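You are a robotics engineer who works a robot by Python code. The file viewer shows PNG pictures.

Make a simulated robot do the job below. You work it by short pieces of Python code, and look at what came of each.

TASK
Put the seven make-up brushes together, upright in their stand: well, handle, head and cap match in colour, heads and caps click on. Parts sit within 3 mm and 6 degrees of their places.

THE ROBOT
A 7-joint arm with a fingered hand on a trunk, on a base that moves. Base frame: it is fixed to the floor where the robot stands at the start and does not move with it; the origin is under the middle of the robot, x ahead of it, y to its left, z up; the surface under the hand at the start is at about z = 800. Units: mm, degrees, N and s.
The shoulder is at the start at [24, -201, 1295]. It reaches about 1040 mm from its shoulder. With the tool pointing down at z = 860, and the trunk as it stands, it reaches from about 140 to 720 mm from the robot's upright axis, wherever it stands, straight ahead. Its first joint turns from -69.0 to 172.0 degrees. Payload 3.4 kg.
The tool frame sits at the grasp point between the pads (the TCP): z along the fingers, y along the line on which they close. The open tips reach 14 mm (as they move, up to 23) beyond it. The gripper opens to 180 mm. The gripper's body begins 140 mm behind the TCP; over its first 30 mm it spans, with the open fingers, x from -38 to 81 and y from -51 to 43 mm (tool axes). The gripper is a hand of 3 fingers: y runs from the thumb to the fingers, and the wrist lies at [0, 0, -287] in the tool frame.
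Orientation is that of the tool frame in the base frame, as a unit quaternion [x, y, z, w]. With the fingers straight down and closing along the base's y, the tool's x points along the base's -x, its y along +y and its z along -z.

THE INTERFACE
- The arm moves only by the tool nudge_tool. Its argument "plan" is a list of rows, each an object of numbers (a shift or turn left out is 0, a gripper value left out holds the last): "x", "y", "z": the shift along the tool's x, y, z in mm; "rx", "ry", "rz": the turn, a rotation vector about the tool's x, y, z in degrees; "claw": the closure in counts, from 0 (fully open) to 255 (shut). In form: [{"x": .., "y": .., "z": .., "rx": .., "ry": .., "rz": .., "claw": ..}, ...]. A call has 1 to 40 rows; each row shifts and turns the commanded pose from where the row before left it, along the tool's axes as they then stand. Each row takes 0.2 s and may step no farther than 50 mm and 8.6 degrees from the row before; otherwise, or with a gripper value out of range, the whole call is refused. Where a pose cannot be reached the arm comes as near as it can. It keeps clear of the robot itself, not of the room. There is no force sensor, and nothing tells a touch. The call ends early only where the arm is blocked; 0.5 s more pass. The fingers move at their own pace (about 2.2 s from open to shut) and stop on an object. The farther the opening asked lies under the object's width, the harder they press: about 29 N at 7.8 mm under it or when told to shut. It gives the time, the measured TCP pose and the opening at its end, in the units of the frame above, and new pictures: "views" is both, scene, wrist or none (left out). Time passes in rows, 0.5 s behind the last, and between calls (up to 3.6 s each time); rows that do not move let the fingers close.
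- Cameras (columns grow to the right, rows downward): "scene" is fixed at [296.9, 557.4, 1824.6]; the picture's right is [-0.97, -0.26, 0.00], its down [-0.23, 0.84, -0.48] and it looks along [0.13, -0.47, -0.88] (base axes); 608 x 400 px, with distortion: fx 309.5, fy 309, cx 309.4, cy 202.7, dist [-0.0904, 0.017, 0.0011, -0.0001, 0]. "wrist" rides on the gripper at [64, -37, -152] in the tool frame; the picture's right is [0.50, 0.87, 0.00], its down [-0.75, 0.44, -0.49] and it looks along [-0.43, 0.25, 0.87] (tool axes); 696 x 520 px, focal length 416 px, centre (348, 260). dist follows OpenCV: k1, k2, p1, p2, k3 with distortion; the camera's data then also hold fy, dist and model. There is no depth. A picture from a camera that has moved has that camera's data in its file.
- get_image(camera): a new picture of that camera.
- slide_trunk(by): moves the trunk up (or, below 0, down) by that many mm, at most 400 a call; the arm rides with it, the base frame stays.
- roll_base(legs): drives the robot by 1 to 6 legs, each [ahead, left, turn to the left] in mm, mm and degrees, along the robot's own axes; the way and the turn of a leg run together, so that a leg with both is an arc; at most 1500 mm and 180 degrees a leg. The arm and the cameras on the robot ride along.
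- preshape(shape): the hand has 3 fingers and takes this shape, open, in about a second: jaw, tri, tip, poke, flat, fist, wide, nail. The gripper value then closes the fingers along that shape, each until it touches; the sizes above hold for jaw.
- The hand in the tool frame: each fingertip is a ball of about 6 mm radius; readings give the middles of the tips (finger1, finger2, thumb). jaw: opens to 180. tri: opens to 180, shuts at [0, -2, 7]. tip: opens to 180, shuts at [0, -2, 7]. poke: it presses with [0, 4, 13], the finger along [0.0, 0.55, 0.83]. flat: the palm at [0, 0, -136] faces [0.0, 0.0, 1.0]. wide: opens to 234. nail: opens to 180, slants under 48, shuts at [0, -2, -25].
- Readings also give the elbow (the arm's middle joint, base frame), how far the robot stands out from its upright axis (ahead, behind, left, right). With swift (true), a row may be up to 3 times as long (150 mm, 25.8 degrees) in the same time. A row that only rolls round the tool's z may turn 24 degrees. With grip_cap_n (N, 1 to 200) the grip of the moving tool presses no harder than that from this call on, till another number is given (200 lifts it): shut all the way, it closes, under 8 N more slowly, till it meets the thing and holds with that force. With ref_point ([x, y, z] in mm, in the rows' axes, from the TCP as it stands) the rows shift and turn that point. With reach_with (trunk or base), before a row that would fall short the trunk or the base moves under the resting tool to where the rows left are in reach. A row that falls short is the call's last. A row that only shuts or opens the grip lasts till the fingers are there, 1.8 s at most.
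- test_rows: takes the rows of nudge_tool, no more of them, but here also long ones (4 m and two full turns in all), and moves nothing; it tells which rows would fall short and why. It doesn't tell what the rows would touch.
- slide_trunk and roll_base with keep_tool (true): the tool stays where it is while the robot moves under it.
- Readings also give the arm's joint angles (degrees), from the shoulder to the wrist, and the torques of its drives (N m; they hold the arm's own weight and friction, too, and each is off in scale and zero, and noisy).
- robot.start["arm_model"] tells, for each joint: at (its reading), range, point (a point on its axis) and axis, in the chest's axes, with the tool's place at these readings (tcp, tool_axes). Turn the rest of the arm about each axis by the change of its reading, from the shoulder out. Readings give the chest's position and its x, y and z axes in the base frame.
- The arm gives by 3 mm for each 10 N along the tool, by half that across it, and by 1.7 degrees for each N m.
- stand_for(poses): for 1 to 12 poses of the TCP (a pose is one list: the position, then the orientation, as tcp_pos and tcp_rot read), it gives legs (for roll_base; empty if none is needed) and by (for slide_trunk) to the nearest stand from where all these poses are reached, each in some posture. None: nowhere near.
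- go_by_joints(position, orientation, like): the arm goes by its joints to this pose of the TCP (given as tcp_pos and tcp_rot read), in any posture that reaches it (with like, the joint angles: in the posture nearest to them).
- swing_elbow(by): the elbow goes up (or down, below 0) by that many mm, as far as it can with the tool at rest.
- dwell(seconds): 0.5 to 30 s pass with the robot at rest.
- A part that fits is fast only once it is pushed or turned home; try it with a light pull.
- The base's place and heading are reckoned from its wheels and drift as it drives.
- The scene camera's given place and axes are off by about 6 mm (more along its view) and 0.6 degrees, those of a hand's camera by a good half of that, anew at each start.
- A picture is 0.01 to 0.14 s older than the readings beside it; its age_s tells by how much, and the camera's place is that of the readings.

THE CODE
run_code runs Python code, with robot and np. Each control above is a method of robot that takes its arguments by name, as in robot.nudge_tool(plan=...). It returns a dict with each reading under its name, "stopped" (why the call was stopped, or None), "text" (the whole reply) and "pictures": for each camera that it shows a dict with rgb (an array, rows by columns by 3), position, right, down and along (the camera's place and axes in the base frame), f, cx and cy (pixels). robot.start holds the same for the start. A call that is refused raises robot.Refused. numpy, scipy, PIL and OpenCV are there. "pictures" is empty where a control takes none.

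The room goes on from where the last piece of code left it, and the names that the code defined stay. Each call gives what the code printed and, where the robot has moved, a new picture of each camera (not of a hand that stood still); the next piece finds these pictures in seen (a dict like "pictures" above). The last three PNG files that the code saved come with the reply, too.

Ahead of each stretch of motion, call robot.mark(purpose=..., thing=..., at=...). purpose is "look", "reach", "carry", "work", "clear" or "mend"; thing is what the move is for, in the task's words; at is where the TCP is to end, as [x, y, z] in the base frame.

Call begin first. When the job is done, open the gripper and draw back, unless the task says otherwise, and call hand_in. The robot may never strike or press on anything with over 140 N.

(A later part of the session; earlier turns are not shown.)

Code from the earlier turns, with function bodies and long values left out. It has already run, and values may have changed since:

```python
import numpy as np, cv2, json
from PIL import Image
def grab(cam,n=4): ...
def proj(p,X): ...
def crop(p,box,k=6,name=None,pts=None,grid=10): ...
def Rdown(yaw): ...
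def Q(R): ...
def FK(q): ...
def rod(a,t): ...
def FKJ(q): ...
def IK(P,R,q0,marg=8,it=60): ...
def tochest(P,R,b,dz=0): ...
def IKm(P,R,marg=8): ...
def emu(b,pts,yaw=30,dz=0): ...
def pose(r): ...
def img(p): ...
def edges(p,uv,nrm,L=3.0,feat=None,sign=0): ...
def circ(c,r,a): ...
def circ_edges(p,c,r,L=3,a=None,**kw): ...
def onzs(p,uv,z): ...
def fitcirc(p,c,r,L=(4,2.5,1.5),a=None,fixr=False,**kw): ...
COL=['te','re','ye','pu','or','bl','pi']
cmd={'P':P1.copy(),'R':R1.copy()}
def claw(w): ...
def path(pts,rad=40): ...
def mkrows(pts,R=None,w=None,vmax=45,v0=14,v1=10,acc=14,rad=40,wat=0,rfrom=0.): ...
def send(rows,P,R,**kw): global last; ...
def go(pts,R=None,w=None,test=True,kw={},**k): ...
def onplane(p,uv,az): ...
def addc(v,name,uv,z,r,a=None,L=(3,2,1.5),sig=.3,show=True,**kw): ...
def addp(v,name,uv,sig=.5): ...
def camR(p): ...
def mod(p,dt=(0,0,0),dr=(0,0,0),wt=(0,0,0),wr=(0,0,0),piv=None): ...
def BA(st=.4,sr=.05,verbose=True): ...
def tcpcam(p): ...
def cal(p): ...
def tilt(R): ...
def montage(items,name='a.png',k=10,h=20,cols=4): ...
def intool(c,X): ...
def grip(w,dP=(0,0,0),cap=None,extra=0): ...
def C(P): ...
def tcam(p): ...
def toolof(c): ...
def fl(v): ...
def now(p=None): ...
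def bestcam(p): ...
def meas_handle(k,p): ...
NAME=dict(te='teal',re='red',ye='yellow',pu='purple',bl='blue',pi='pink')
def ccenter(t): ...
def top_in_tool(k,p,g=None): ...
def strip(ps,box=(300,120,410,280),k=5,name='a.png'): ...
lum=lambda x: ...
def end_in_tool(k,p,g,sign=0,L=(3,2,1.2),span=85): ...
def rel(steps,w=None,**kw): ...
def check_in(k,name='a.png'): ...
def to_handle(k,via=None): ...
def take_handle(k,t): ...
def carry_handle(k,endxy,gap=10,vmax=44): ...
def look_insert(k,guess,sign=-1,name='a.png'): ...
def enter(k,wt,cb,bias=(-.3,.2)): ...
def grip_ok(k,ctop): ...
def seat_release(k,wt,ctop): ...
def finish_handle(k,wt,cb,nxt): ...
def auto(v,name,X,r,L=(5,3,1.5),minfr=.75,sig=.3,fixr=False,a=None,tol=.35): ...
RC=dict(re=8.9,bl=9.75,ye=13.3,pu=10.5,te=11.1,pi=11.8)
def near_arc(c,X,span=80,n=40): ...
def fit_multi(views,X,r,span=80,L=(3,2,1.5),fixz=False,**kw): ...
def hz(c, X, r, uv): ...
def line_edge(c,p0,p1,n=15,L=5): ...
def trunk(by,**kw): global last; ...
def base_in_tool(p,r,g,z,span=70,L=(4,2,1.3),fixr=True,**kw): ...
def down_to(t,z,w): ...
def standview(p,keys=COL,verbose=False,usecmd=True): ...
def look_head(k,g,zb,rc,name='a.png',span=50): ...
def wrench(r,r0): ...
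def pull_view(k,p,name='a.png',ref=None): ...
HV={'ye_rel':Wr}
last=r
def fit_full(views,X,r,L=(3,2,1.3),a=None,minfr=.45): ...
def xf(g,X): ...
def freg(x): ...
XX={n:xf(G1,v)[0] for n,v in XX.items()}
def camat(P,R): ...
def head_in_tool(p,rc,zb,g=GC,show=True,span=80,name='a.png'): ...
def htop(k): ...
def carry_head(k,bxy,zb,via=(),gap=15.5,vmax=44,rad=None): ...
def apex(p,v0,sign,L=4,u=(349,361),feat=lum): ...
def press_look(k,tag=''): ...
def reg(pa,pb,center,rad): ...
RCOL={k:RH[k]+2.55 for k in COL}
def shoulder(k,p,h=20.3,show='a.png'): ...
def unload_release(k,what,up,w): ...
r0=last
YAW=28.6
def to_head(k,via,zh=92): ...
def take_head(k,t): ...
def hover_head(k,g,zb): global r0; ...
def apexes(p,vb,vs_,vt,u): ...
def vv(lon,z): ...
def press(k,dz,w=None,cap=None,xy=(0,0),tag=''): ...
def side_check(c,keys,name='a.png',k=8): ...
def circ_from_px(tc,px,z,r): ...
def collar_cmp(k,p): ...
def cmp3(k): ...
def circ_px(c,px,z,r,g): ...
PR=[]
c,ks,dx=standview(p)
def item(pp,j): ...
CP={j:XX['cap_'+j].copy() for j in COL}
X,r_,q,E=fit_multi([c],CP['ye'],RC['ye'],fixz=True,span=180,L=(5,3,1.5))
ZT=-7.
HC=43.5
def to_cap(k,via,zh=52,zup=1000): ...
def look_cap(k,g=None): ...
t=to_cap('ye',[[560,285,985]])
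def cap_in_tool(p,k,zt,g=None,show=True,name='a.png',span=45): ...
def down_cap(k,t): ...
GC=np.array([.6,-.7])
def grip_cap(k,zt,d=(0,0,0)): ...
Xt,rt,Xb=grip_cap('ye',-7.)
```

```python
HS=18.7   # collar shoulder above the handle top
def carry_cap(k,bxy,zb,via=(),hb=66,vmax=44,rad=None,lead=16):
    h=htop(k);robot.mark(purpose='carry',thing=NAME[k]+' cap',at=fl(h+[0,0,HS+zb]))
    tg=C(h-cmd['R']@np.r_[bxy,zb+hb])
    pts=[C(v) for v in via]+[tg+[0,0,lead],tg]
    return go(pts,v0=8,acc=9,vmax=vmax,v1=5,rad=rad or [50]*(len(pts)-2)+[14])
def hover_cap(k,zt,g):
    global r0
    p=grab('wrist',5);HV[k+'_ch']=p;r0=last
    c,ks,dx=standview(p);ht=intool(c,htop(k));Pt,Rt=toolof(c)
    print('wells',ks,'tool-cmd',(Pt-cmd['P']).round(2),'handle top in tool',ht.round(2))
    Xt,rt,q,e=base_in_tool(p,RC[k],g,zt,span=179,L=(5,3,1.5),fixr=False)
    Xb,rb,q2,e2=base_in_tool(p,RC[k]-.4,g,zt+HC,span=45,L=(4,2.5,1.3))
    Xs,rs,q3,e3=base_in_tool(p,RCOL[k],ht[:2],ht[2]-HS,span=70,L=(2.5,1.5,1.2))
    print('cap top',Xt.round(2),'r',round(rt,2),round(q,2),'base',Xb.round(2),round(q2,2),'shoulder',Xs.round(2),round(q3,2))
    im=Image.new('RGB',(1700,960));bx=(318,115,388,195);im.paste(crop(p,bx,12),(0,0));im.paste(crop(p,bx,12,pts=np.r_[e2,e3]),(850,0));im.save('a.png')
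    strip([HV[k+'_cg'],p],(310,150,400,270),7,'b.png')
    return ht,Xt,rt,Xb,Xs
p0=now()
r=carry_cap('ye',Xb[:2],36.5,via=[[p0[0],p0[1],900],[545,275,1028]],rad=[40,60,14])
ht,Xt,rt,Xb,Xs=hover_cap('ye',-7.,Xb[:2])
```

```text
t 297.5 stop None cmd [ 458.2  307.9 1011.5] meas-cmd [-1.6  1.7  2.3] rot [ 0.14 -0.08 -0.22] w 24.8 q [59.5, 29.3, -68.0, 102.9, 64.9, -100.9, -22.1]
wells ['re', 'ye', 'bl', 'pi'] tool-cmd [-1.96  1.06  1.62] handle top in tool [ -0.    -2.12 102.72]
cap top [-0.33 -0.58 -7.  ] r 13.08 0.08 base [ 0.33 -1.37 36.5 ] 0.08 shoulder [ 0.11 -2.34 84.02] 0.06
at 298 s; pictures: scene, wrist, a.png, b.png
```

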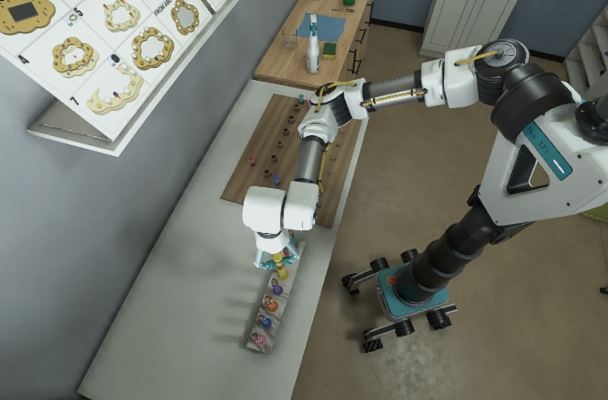

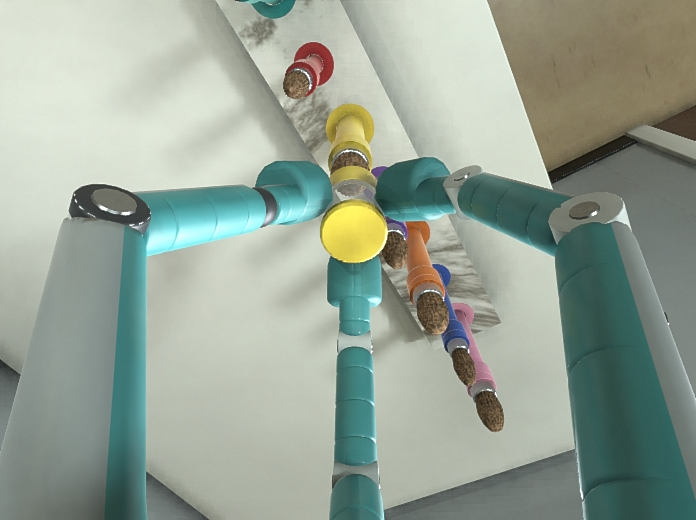

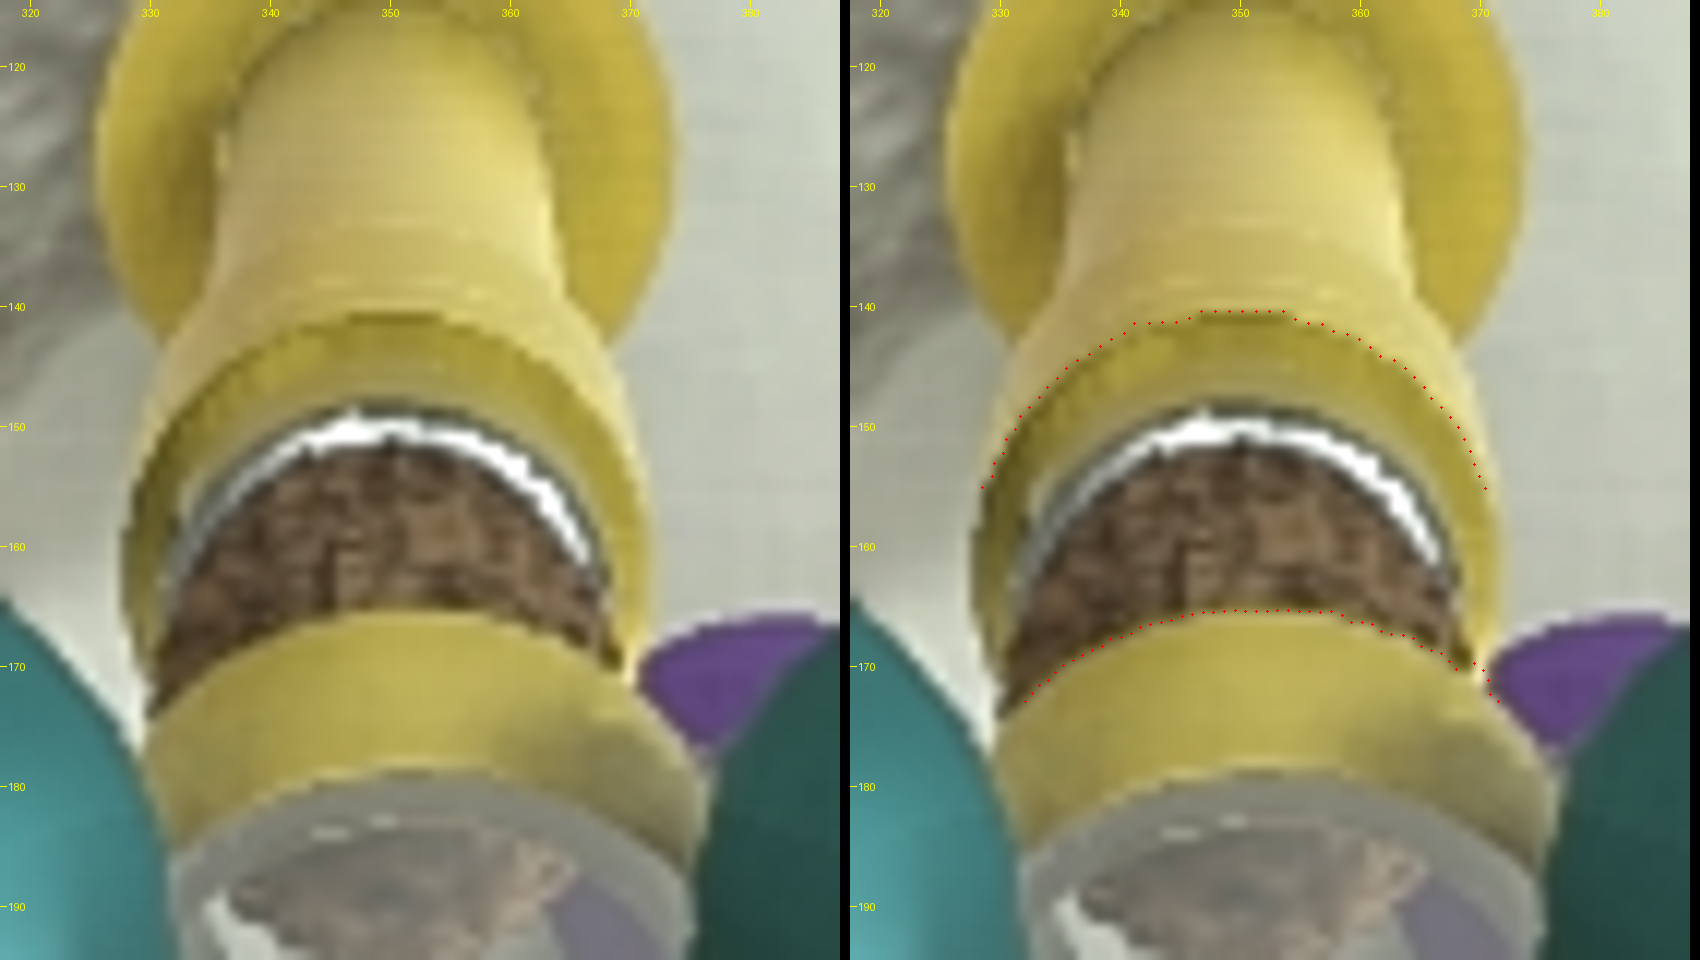

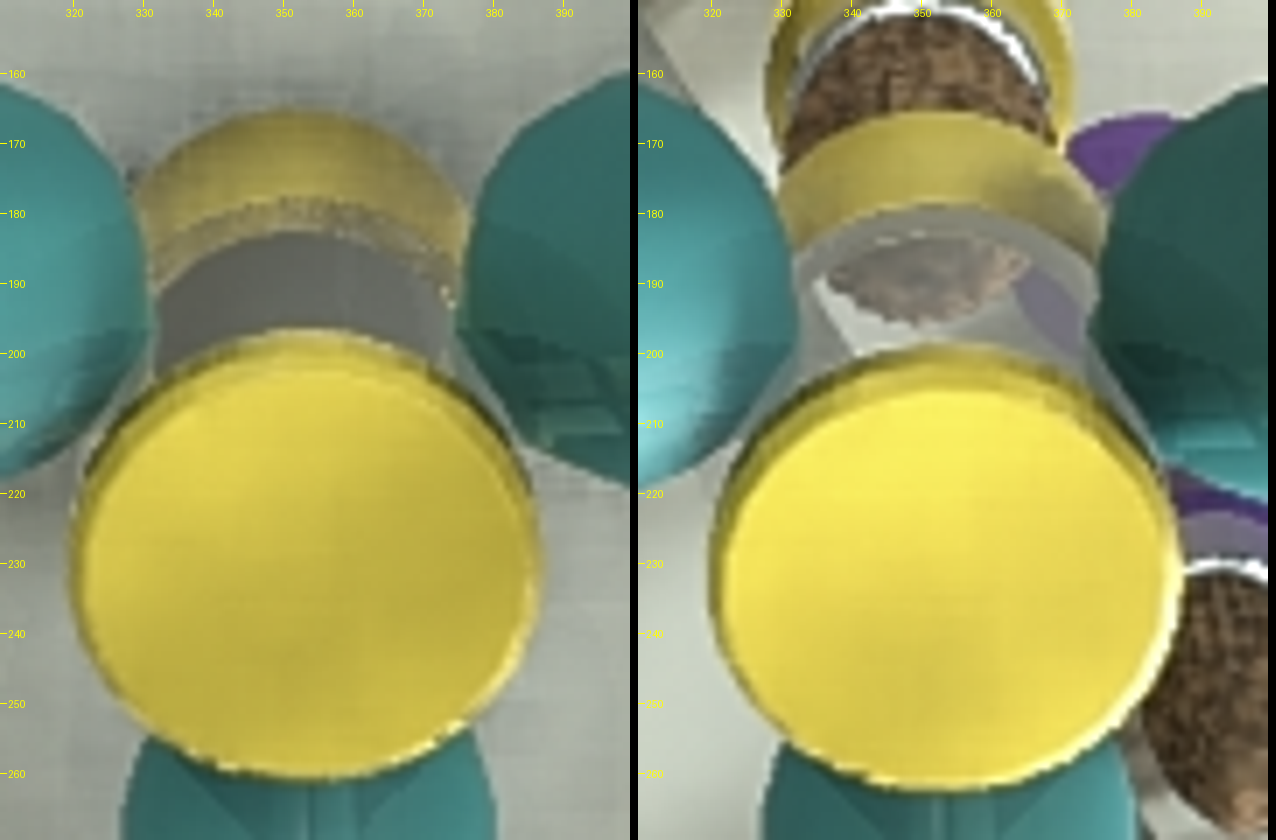

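```python
def cap_look(k,tag=''):
    p=grab('wrist',4);c,ks,dx=standview(p);Pt,Rt=toolof(c);ht=intool(c,htop(k));PR.append(p)
    print(tag,'shoulder in tool',(ht-[0,0,HS]).round(2),'give',(Pt-cmd['P']).round(2),'F',wrench(last,r0),'w',last['gripper_width'],'tips',ccenter(last['fingertips']),len(ks))
    return p,ht
def top_z(p,k,r_ref,z_ref=-7.,g=None):
    Xt,rt,q,e=base_in_tool(p,RC[k],GC if g is None else g,z_ref,span=179,L=(6,3,1.5),fixr=False)
    d=152+z_ref;z=z_ref+d*(r_ref/rt-1)
    Xt2,rt2,q,e=base_in_tool(p,r_ref,Xt[:2],z,span=179,L=(3,1.5),fixr=True)
    print('cap top by size',Xt2.round(2),'r at ref',round(rt,2),round(q,2));return Xt2
PR=[];rref=rt
robot.mark(purpose='work',thing='yellow cap',at=fl(htop('ye')+[0,0,HS+36.5]))
d=(Xs[:2]+ht[:2])/2-Xb[:2];print(d)
r=rel([(d[0],d[1],5),(0,0,8),(0,0,8),(0,0,7),(0,0,5),(0,0,4),(0,0,3),(0,0,2.5)])
p,ht=cap_look('ye','lowered');top_z(p,'ye',rref)
strip([HV['ye_ch'],p],(310,125,400,275),6)
```

```text
[-0.27651698 -0.85797737]
t 299.5 stop None cmd [458.9 307.3 969. ] meas-cmd [-1.2  2.2  3.8] rot [ 0.25 -0.05  0.  ] w 23.8 q [56.6, 29.0, -69.9, 100.3, 61.6, -96.8, -23.9]
lowered shoulder in tool [ 0.5  -0.3  41.78] give [-1.15  0.55  1.88] F [0.4 0.  0.6] w 23.8 tips (array([-1.3, -0.4]), np.float64(16.6)) 4
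cap top by size [-0.38 -0.67 -6.75] r at ref 13.06 0.07
at 300 s; pictures: scene, wrist, a.png
```

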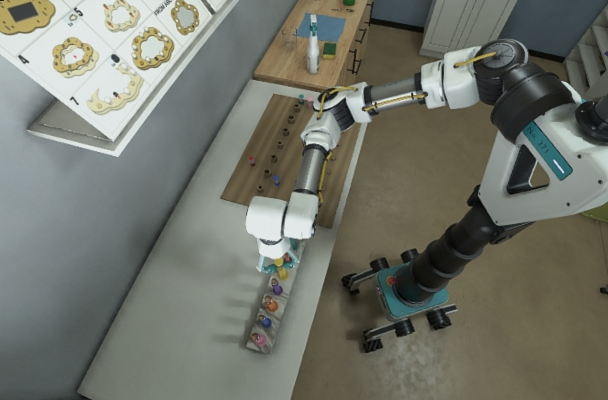

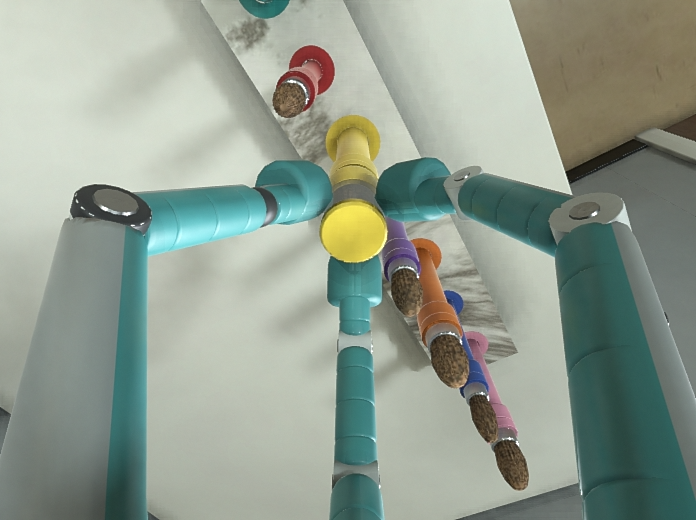

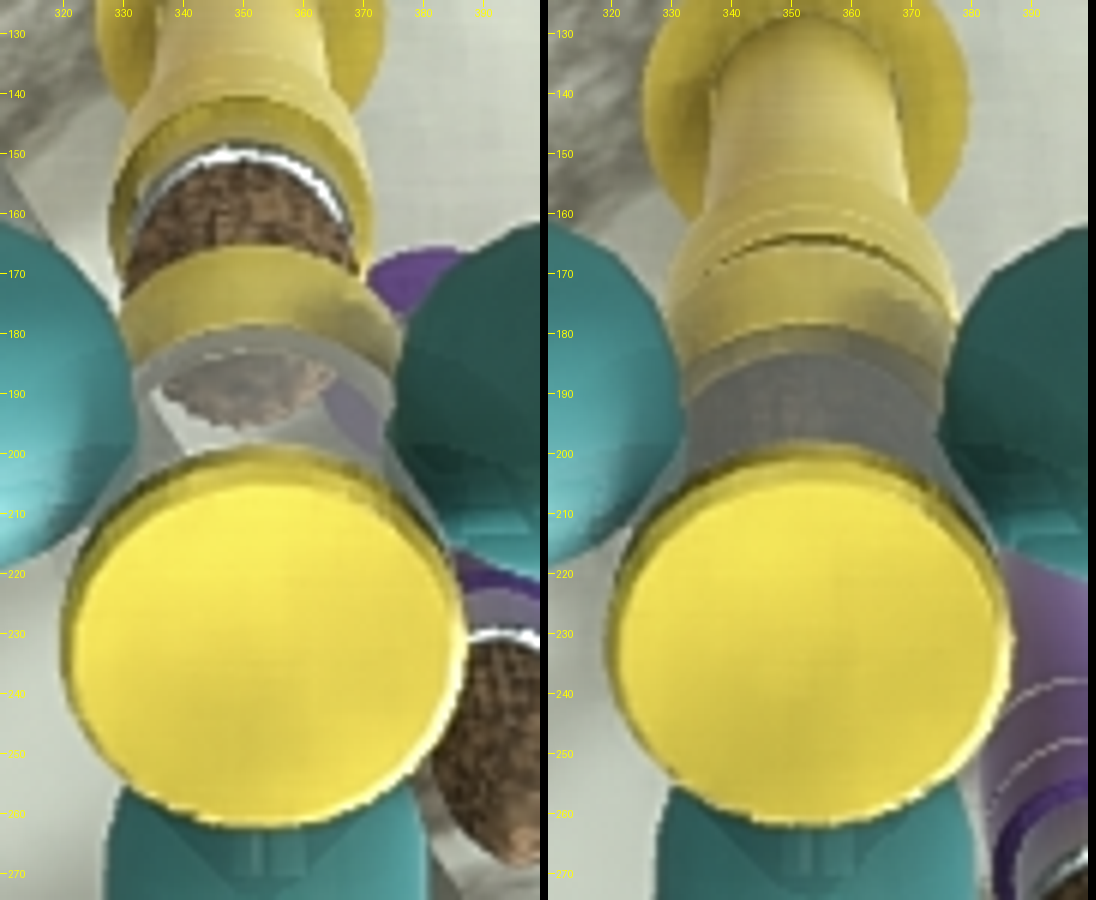

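```python
def cpress(k,dz,w=None,cap=None,xy=(0,0),tag=''):
    n=int(np.ceil(dz/2.3));rows=[{'z':dz/n,'x':xy[0]/n,'y':xy[1]/n} for i in range(n)]
    if w is not None: rows=[{'claw':claw(w)}]+rows
    r=send(rows,cmd['P']+cmd['R']@np.r_[xy,dz],cmd['R'],**({'grip_cap_n':cap} if cap else {}))
    p,ht=cap_look(k,tag);Xt=top_z(p,k,rref);print('gap by size',round(ht[2]-HS-Xt[2]-HC,1));strip(PR[-3:],(315,135,395,275),7);return p,ht
p,ht=cpress('ye',11,w=13,cap=24,xy=(.3,.5),tag='press')
```

```text
t 301.4 stop None cmd [458.4 307.6 958. ] meas-cmd [-2.1  2.7  8. ] rot [ 0.28 -0.17 -0.22] w 24.6 q [56.1, 28.8, -70.2, 99.7, 60.9, -96.1, -24.1]
press shoulder in tool [ 0.66 -1.28 35.58] give [-1.1   1.04  6.68] F [0.5 0.3 8.7] w 24.6 tips (array([-1.2,  0.5]), np.float64(15.6)) 5
cap top by size [-1.43  0.48 -7.62] r at ref 13.14 0.11
gap by size -0.3
at 301 s; pictures: scene, wrist, a.png
```

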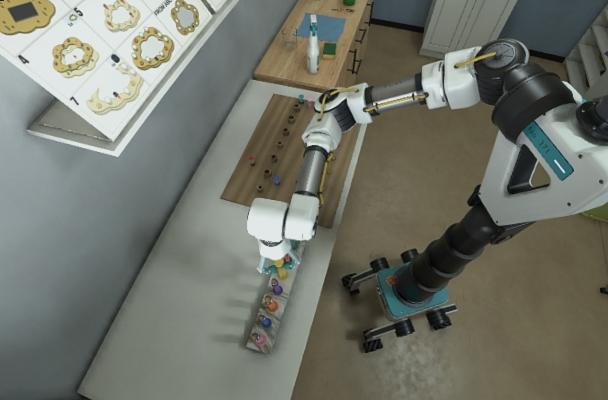

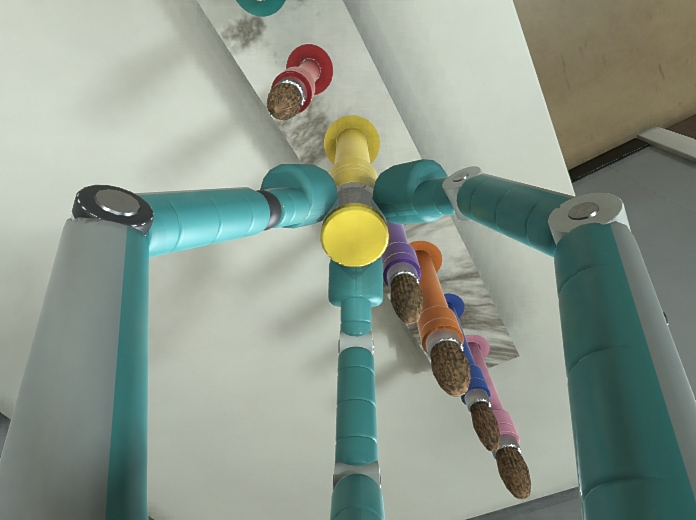

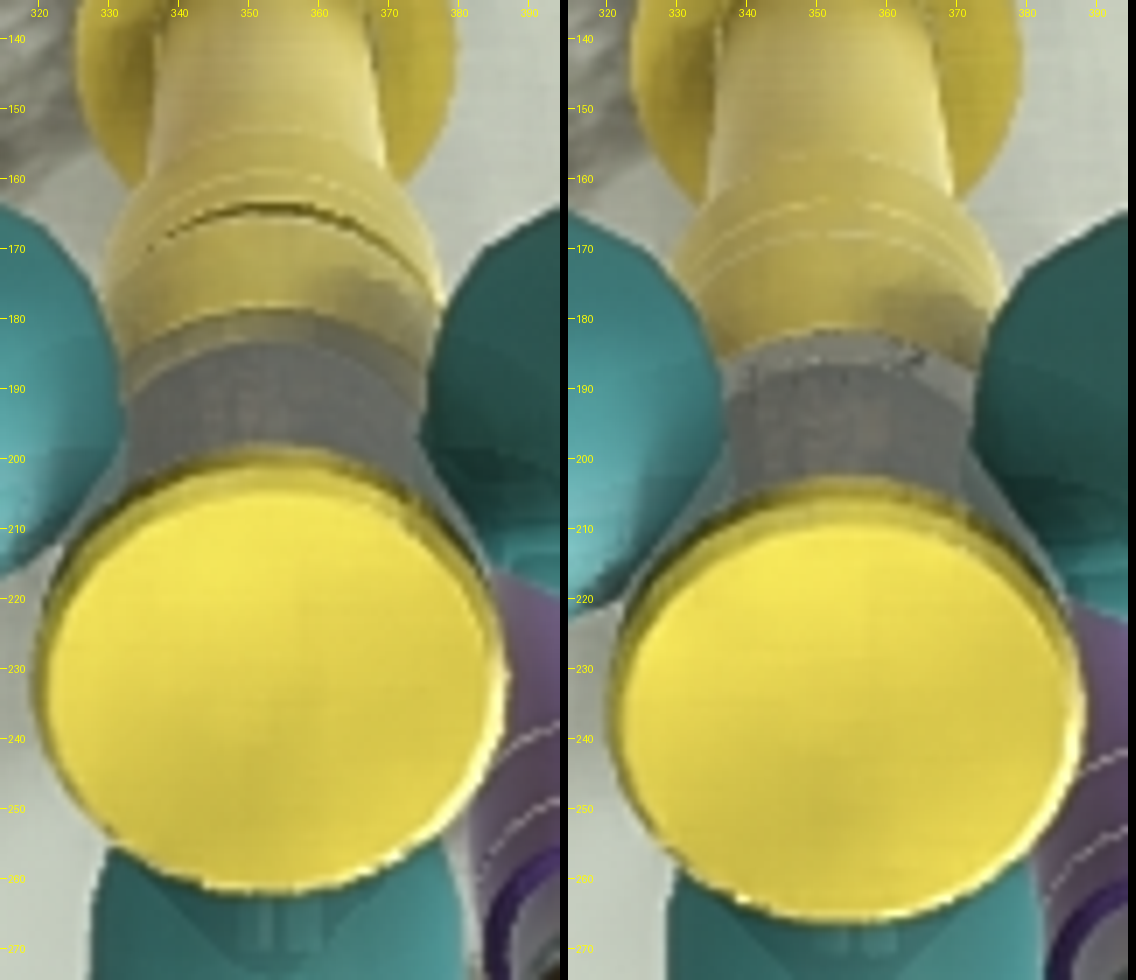

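```python
p,ht=cpress('ye',5.5,xy=(.5,-.5),tag='press2')
```

```text
t 302.2 stop None cmd [458.2 306.9 952.5] meas-cmd [-1.   2.9 11.7] rot [ 0.56 -0.33 -0.11] w 25.2 q [56.0, 28.8, -70.3, 99.4, 60.7, -95.7, -24.3]
press2 shoulder in tool [ 1.63 -0.86 33.99] give [ 0.05  1.48 10.6 ] F [ 0.2  0.3 17.3] w 25.2 tips (array([-2. ,  0.5]), np.float64(15.7)) 4
cap top by size [-1.29  0.06 -9.04] r at ref 13.27 0.07
gap by size -0.5
at 302 s; pictures: scene, wrist, a.png
```

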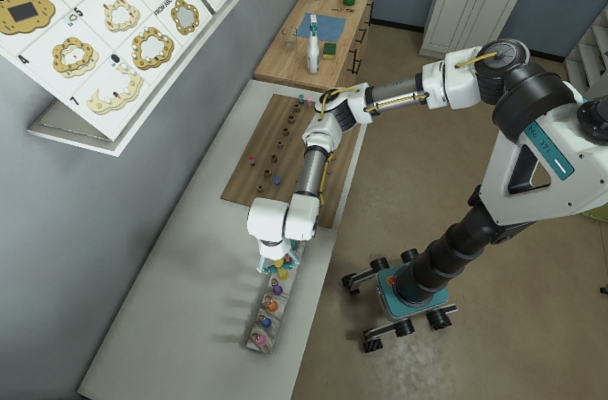

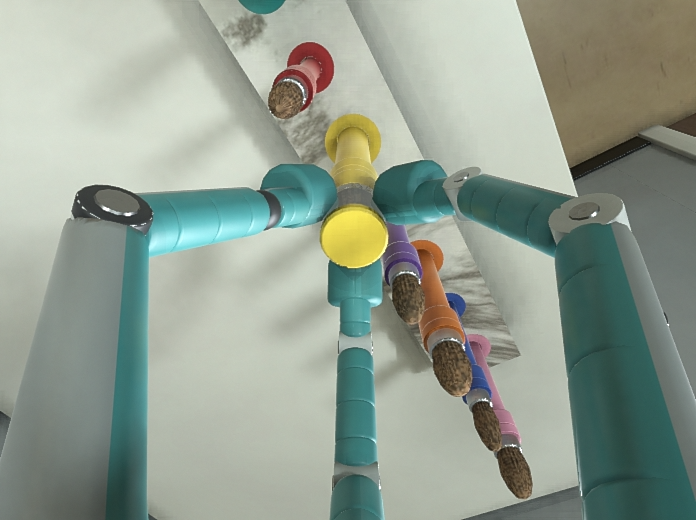

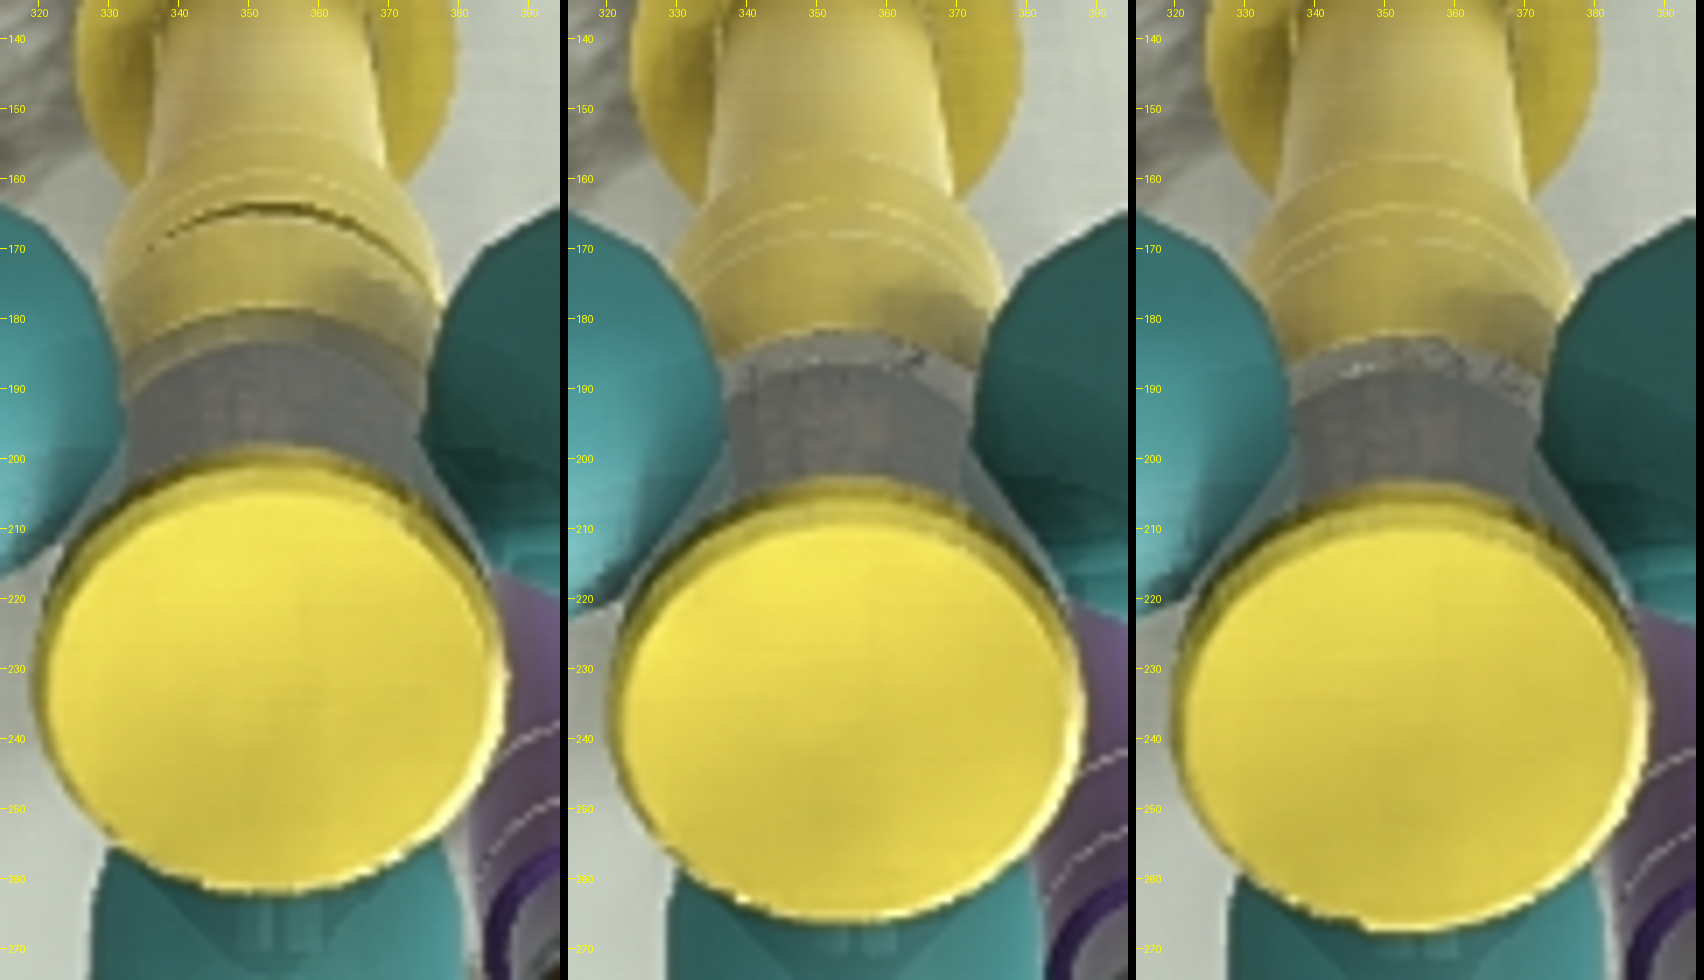

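```python
def pull(k,up):
    n=4;rows=[{'z':-up/n}]*n
    r=send(rows,cmd['P']+[0,0,up],cmd['R'])
    p,ht=cap_look(k,'pull');Xt=top_z(p,k,rref);print('cap is up by',round(ht[2]-HS-Xt[2]-HC,1));strip(PR[-3:],(315,135,395,275),7);return p,ht
p,ht=pull('ye',15)
```

```text
t 303.7 stop None cmd [458.2 306.9 967.5] meas-cmd [-1.9  1.8  1.5] rot [ 0.25 -0.05 -0.11] w 25.2 q [56.3, 29.1, -69.9, 100.4, 61.4, -96.7, -23.8]
pull shoulder in tool [-0.7  -0.54 39.45] give [-1.67  0.4   1.05] F [ 0.7  0.1 -1.6] w 25.2 tips (array([-1.3,  0.1]), np.float64(15.2)) 4
cap top by size [-0.62  0.03 -8.37] r at ref 13.21 0.07
cap is up by 4.3
at 304 s; pictures: scene, wrist, a.png
```

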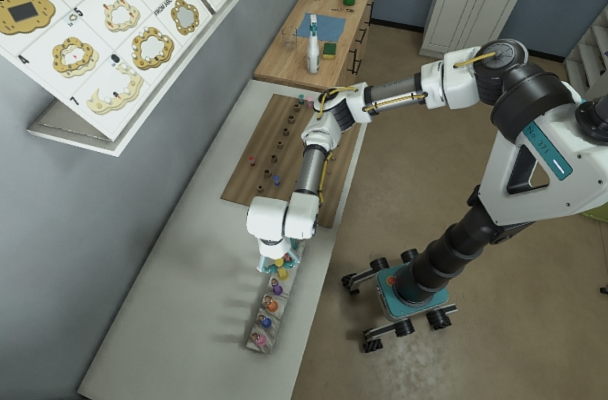

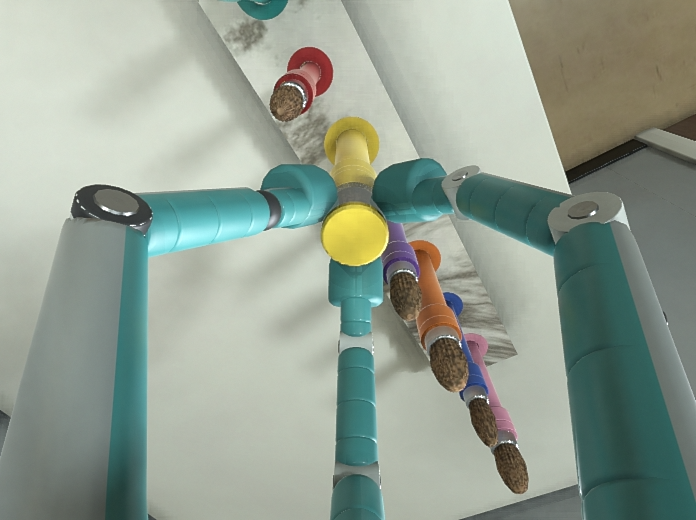

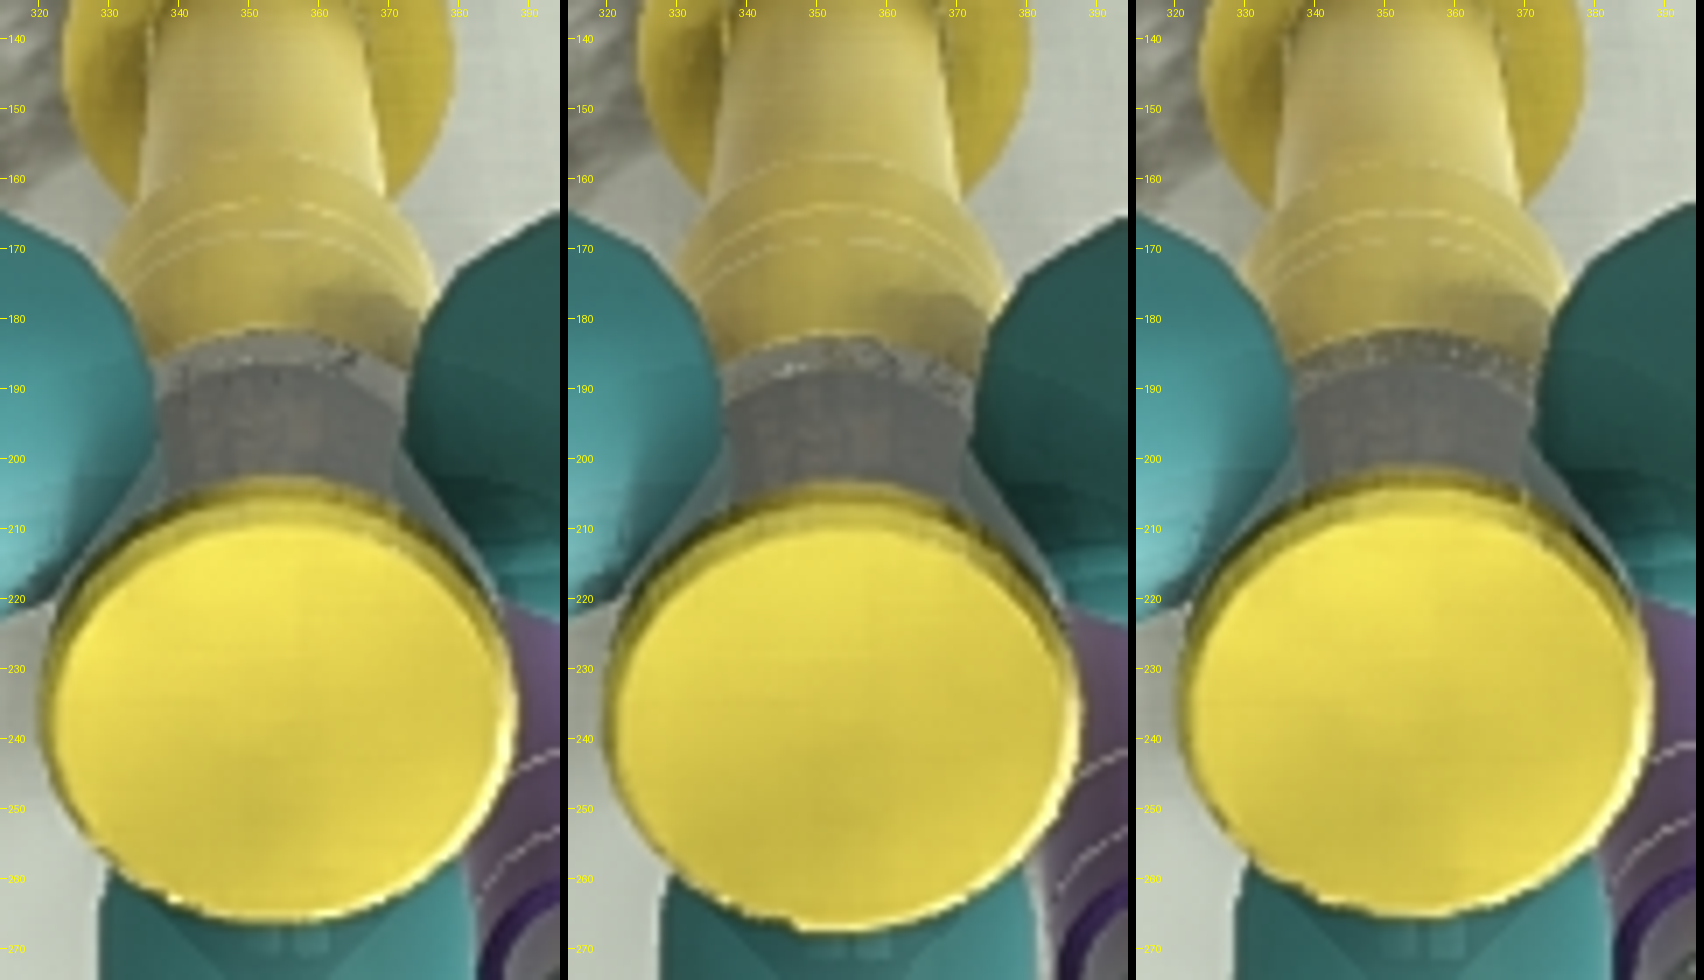

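```python
def set_release(k,dn):
    robot.mark(purpose='clear',thing=NAME[k]+' cap',at=fl(now()+[0,0,45]))
    rows=[{'z':dn*.55},{'z':dn*.45},{'x':0.},{'claw':claw(2*RC[k]+12)}]
    r=send(rows,cmd['P']-[0,0,dn],cmd['R'],grip_cap_n=6)
    p,ht=cap_look(k,'released');Xt=top_z(p,k,rref);print('cap top above its place by size',round(ht[2]-HS-Xt[2]-HC,1),'xy off',(Xt[:2]-ht[:2]).round(1))
    HV[k+'_cdone']=p;crop(p,(305,110,405,280),6,'a.png');return p
p=set_release('ye',6)
```

```text
t 305.5 stop None cmd [458.2 306.9 961.5] meas-cmd [-2.1  1.7  2.1] rot [ 0.14 -0.08 -0.11] w 38.0 q [55.9, 29.0, -70.2, 99.9, 60.9, -96.3, -24.0]
released shoulder in tool [-0.93 -0.17 33.64] give [-1.59 -0.03  1.23] F [ 1.3 -0.2 -0.9] w 38.0 tips (array([0.1, 0.1]), np.float64(24.9)) 4
cap top by size [ -1.61   0.76 -10.55] r at ref 13.41 0.29
cap top above its place by size 0.7 xy off [-0.7  0.9]
at 306 s; pictures: scene, wrist, a.png
```

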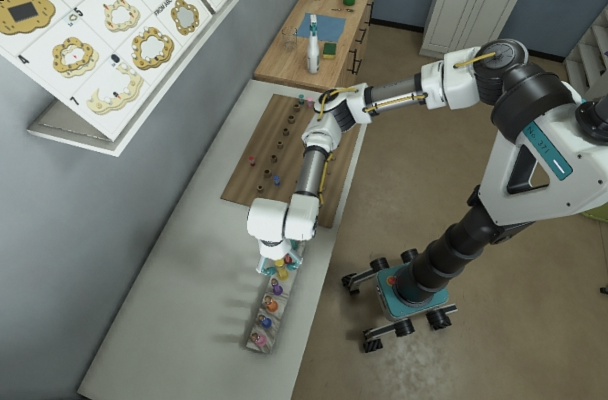

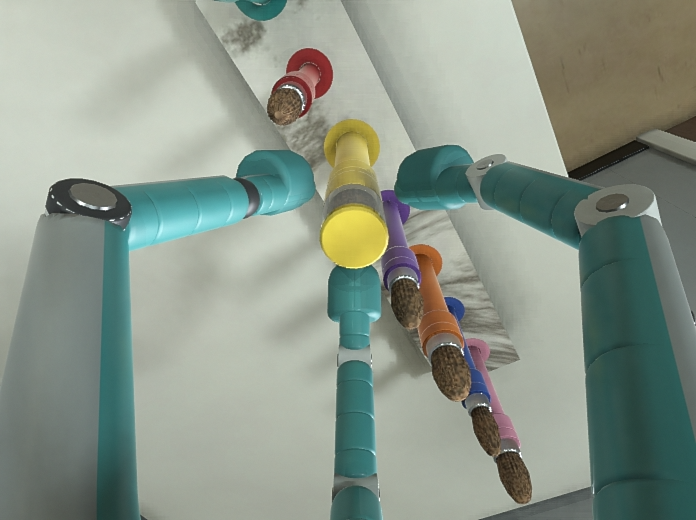

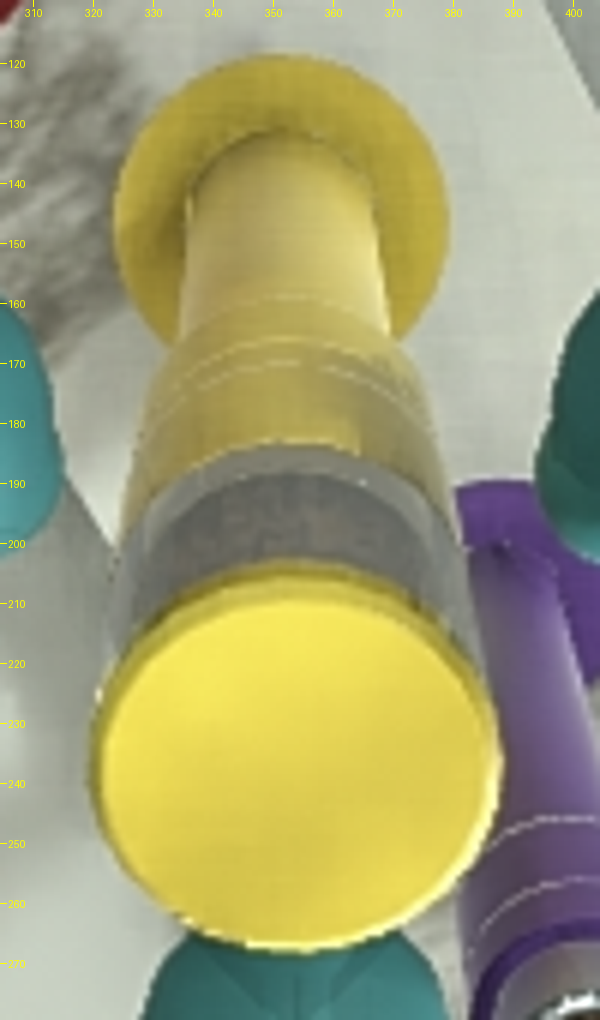

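```python
k='bl';t=to_cap('bl',[[520,190,1000]],zup=1003)
```

```text
t 308.4 stop None cmd [592.9 -39.2 902.7] meas-cmd [-2.   1.9  1.7] rot [0.08 0.14 0.  ] w 37.7 q [42.5, 65.7, -62.4, 98.7, 69.1, -76.4, -57.2]
bl top [592.1 -38.4 852.1] r 9.86 0.14 base [592.5 -38.  808.6] 9.68 0.05 model 9.75 in tool [-0.49 -0.43 52.12] [-1.   -0.34 95.62]
at 308 s; pictures: scene, wrist, a.png
```

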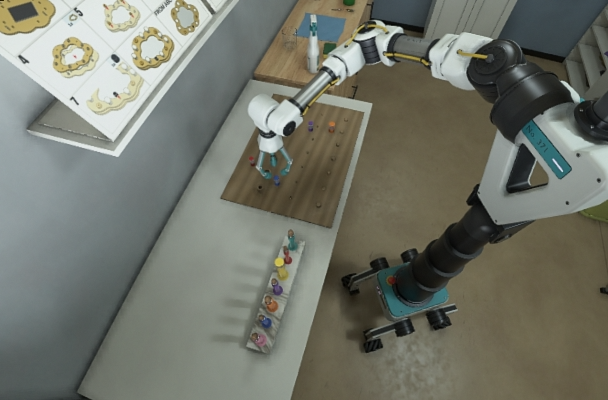

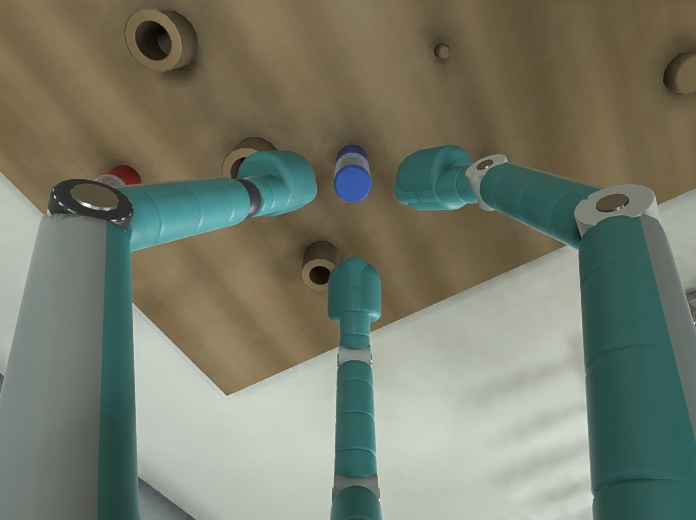

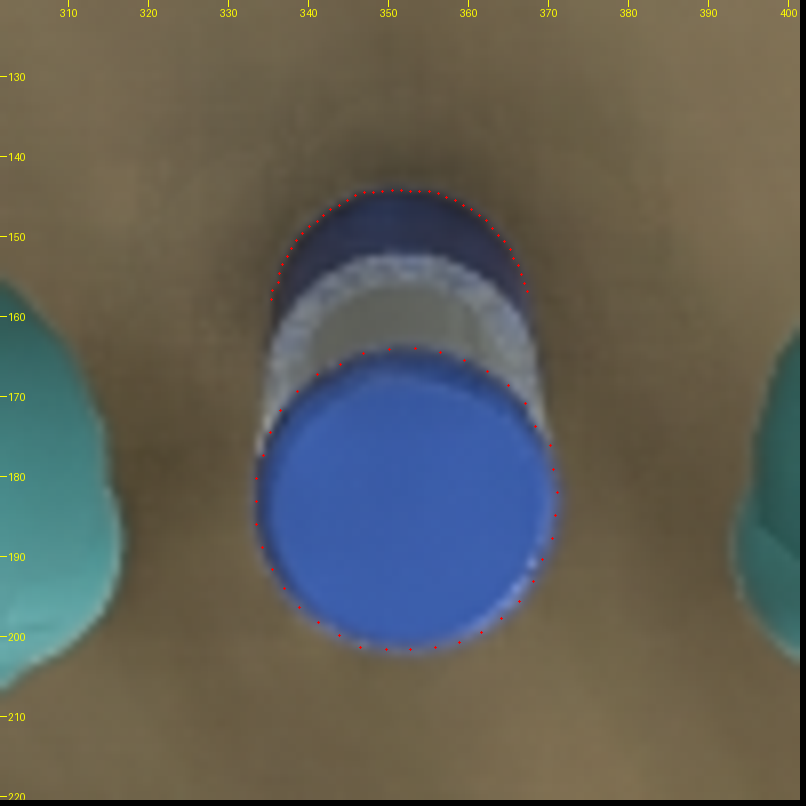

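```python
def take_cap(k,t):
    Xt,rt,Xb=down_cap(k,t)
    d=np.r_[(Xt[:2]+Xb[:2])/2-GC,0];print('offset',d.round(2))
    assert np.abs(d).max()<2.5 and abs(rt-RC[k])<.6
    if np.abs(d).max()<.9:d=np.zeros(3)
    return grip_cap(k,Xt[2],d)
GC=np.array([.5,-.9])
Xt,rt,Xb=take_cap('bl',t)
```

```text
t 310.2 stop None cmd [593.6 -38.3 843.6] meas-cmd [-1.9  0.4  2.6] rot [ 0.25 -0.05 -0.11] w 33.2 q [39.3, 61.5, -64.1, 92.0, 65.9, -71.1, -58.9]
z by camera -7.9 by reading -6.7
cap top [ 0.55 -0.25 -7.15] r 10.03 0.18 base [ 0.31 -0.25 36.35] 0.09
offset [-0.07  0.65  0.  ]
t 311.8 stop None cmd [593.6 -38.3 843.6] meas-cmd [-1.8  0.5  2.7] rot [ 0.25 -0.05 -0.11] w 17.4 q [39.3, 61.5, -64.1, 92.0, 65.9, -71.1, -58.9]
tips [[12.4, 6.1, 6.8], [-12.9, 7.1, 7.4], [0.3, -14.1, 6.8]]
(array([-0.5,  0.1]), np.float64(14.2))
cap top [ 0.29 -0.09 -7.15] r 9.97 0.15 base [ 0.58 -1.07 36.35] 0.04
at 312 s; pictures: scene, wrist, a.png
```

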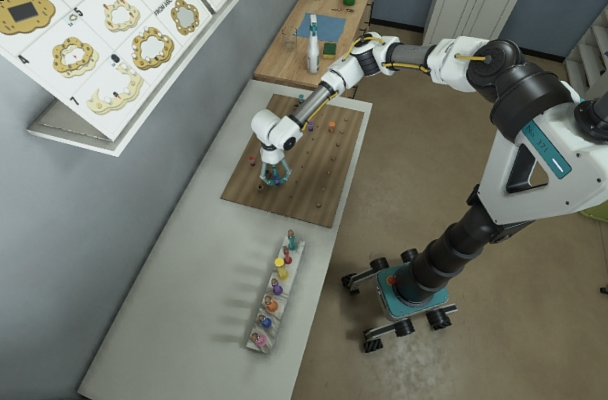

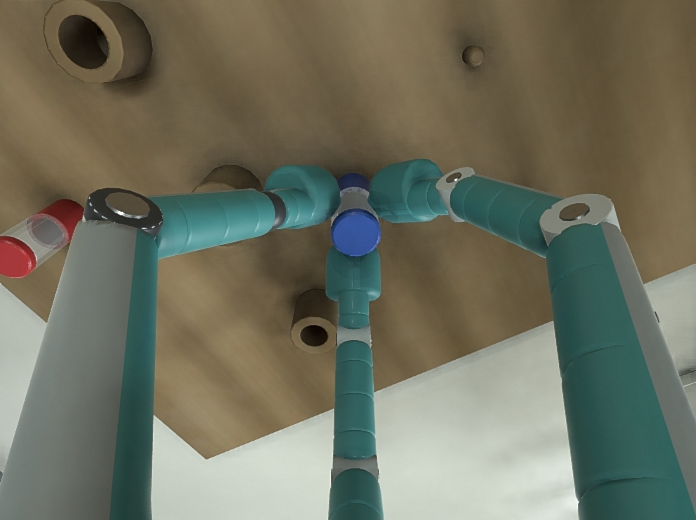

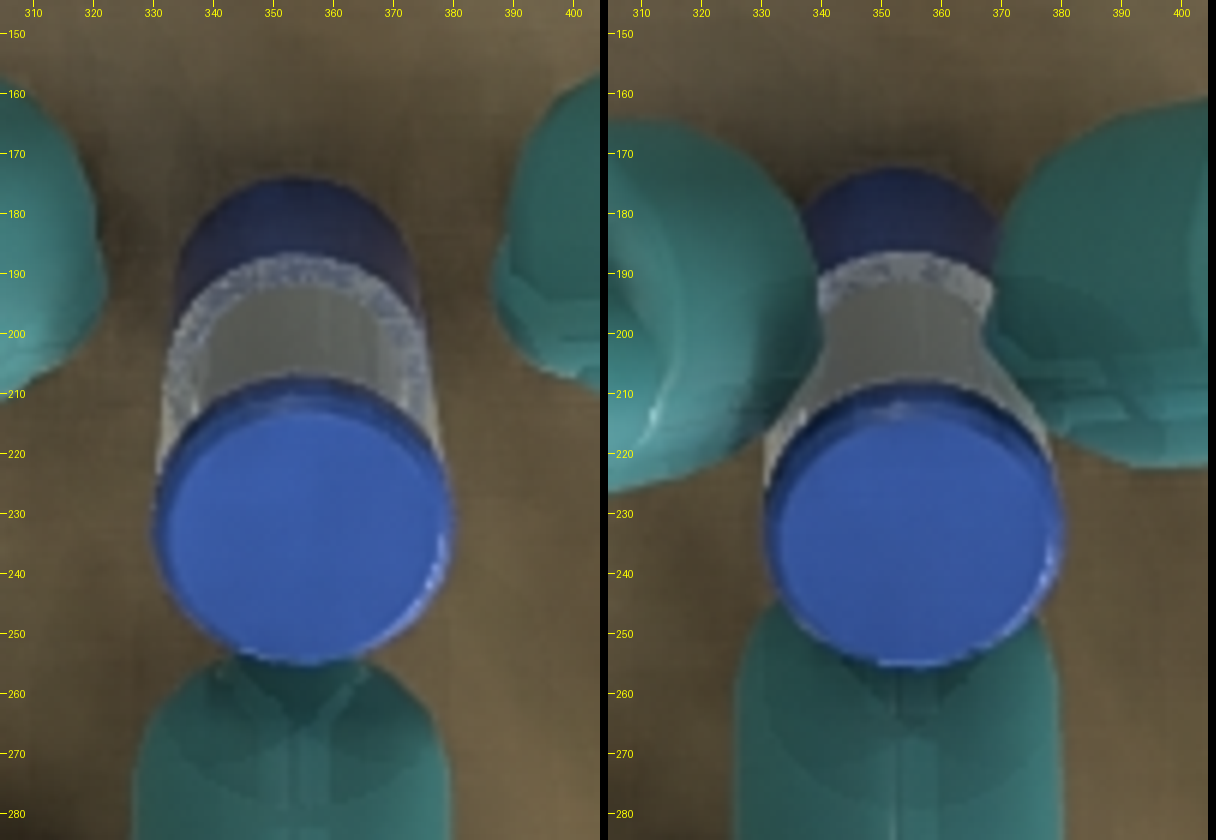

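```python
p0=now();zt=Xt[2]
r=carry_cap('bl',Xb[:2],zt+HC,via=[[p0[0],p0[1],895],[525,240,1028]],rad=[35,100,14],vmax=48)
ht,Xt,rt,Xb,Xs=hover_cap('bl',zt,Xb[:2])
```

```text
t 316.0 stop None cmd [ 462.7  464.2 1011.4] meas-cmd [-2.5  1.3  1.3] rot [ 0.25 -0.05 -0.11] w 17.4 q [67.4, 5.9, -71.8, 71.1, 63.2, -96.4, -28.1]
wells ['or', 'bl'] tool-cmd [-1.29  0.7   1.38] handle top in tool [  0.52  -1.21 102.33]
cap top [ 0.15  0.05 -7.15] r 9.94 0.14 base [ 0.31 -1.   36.35] 0.06 shoulder [ 0.39 -0.89 83.63] 0.04
at 316 s; pictures: scene, wrist, a.png, b.png
```

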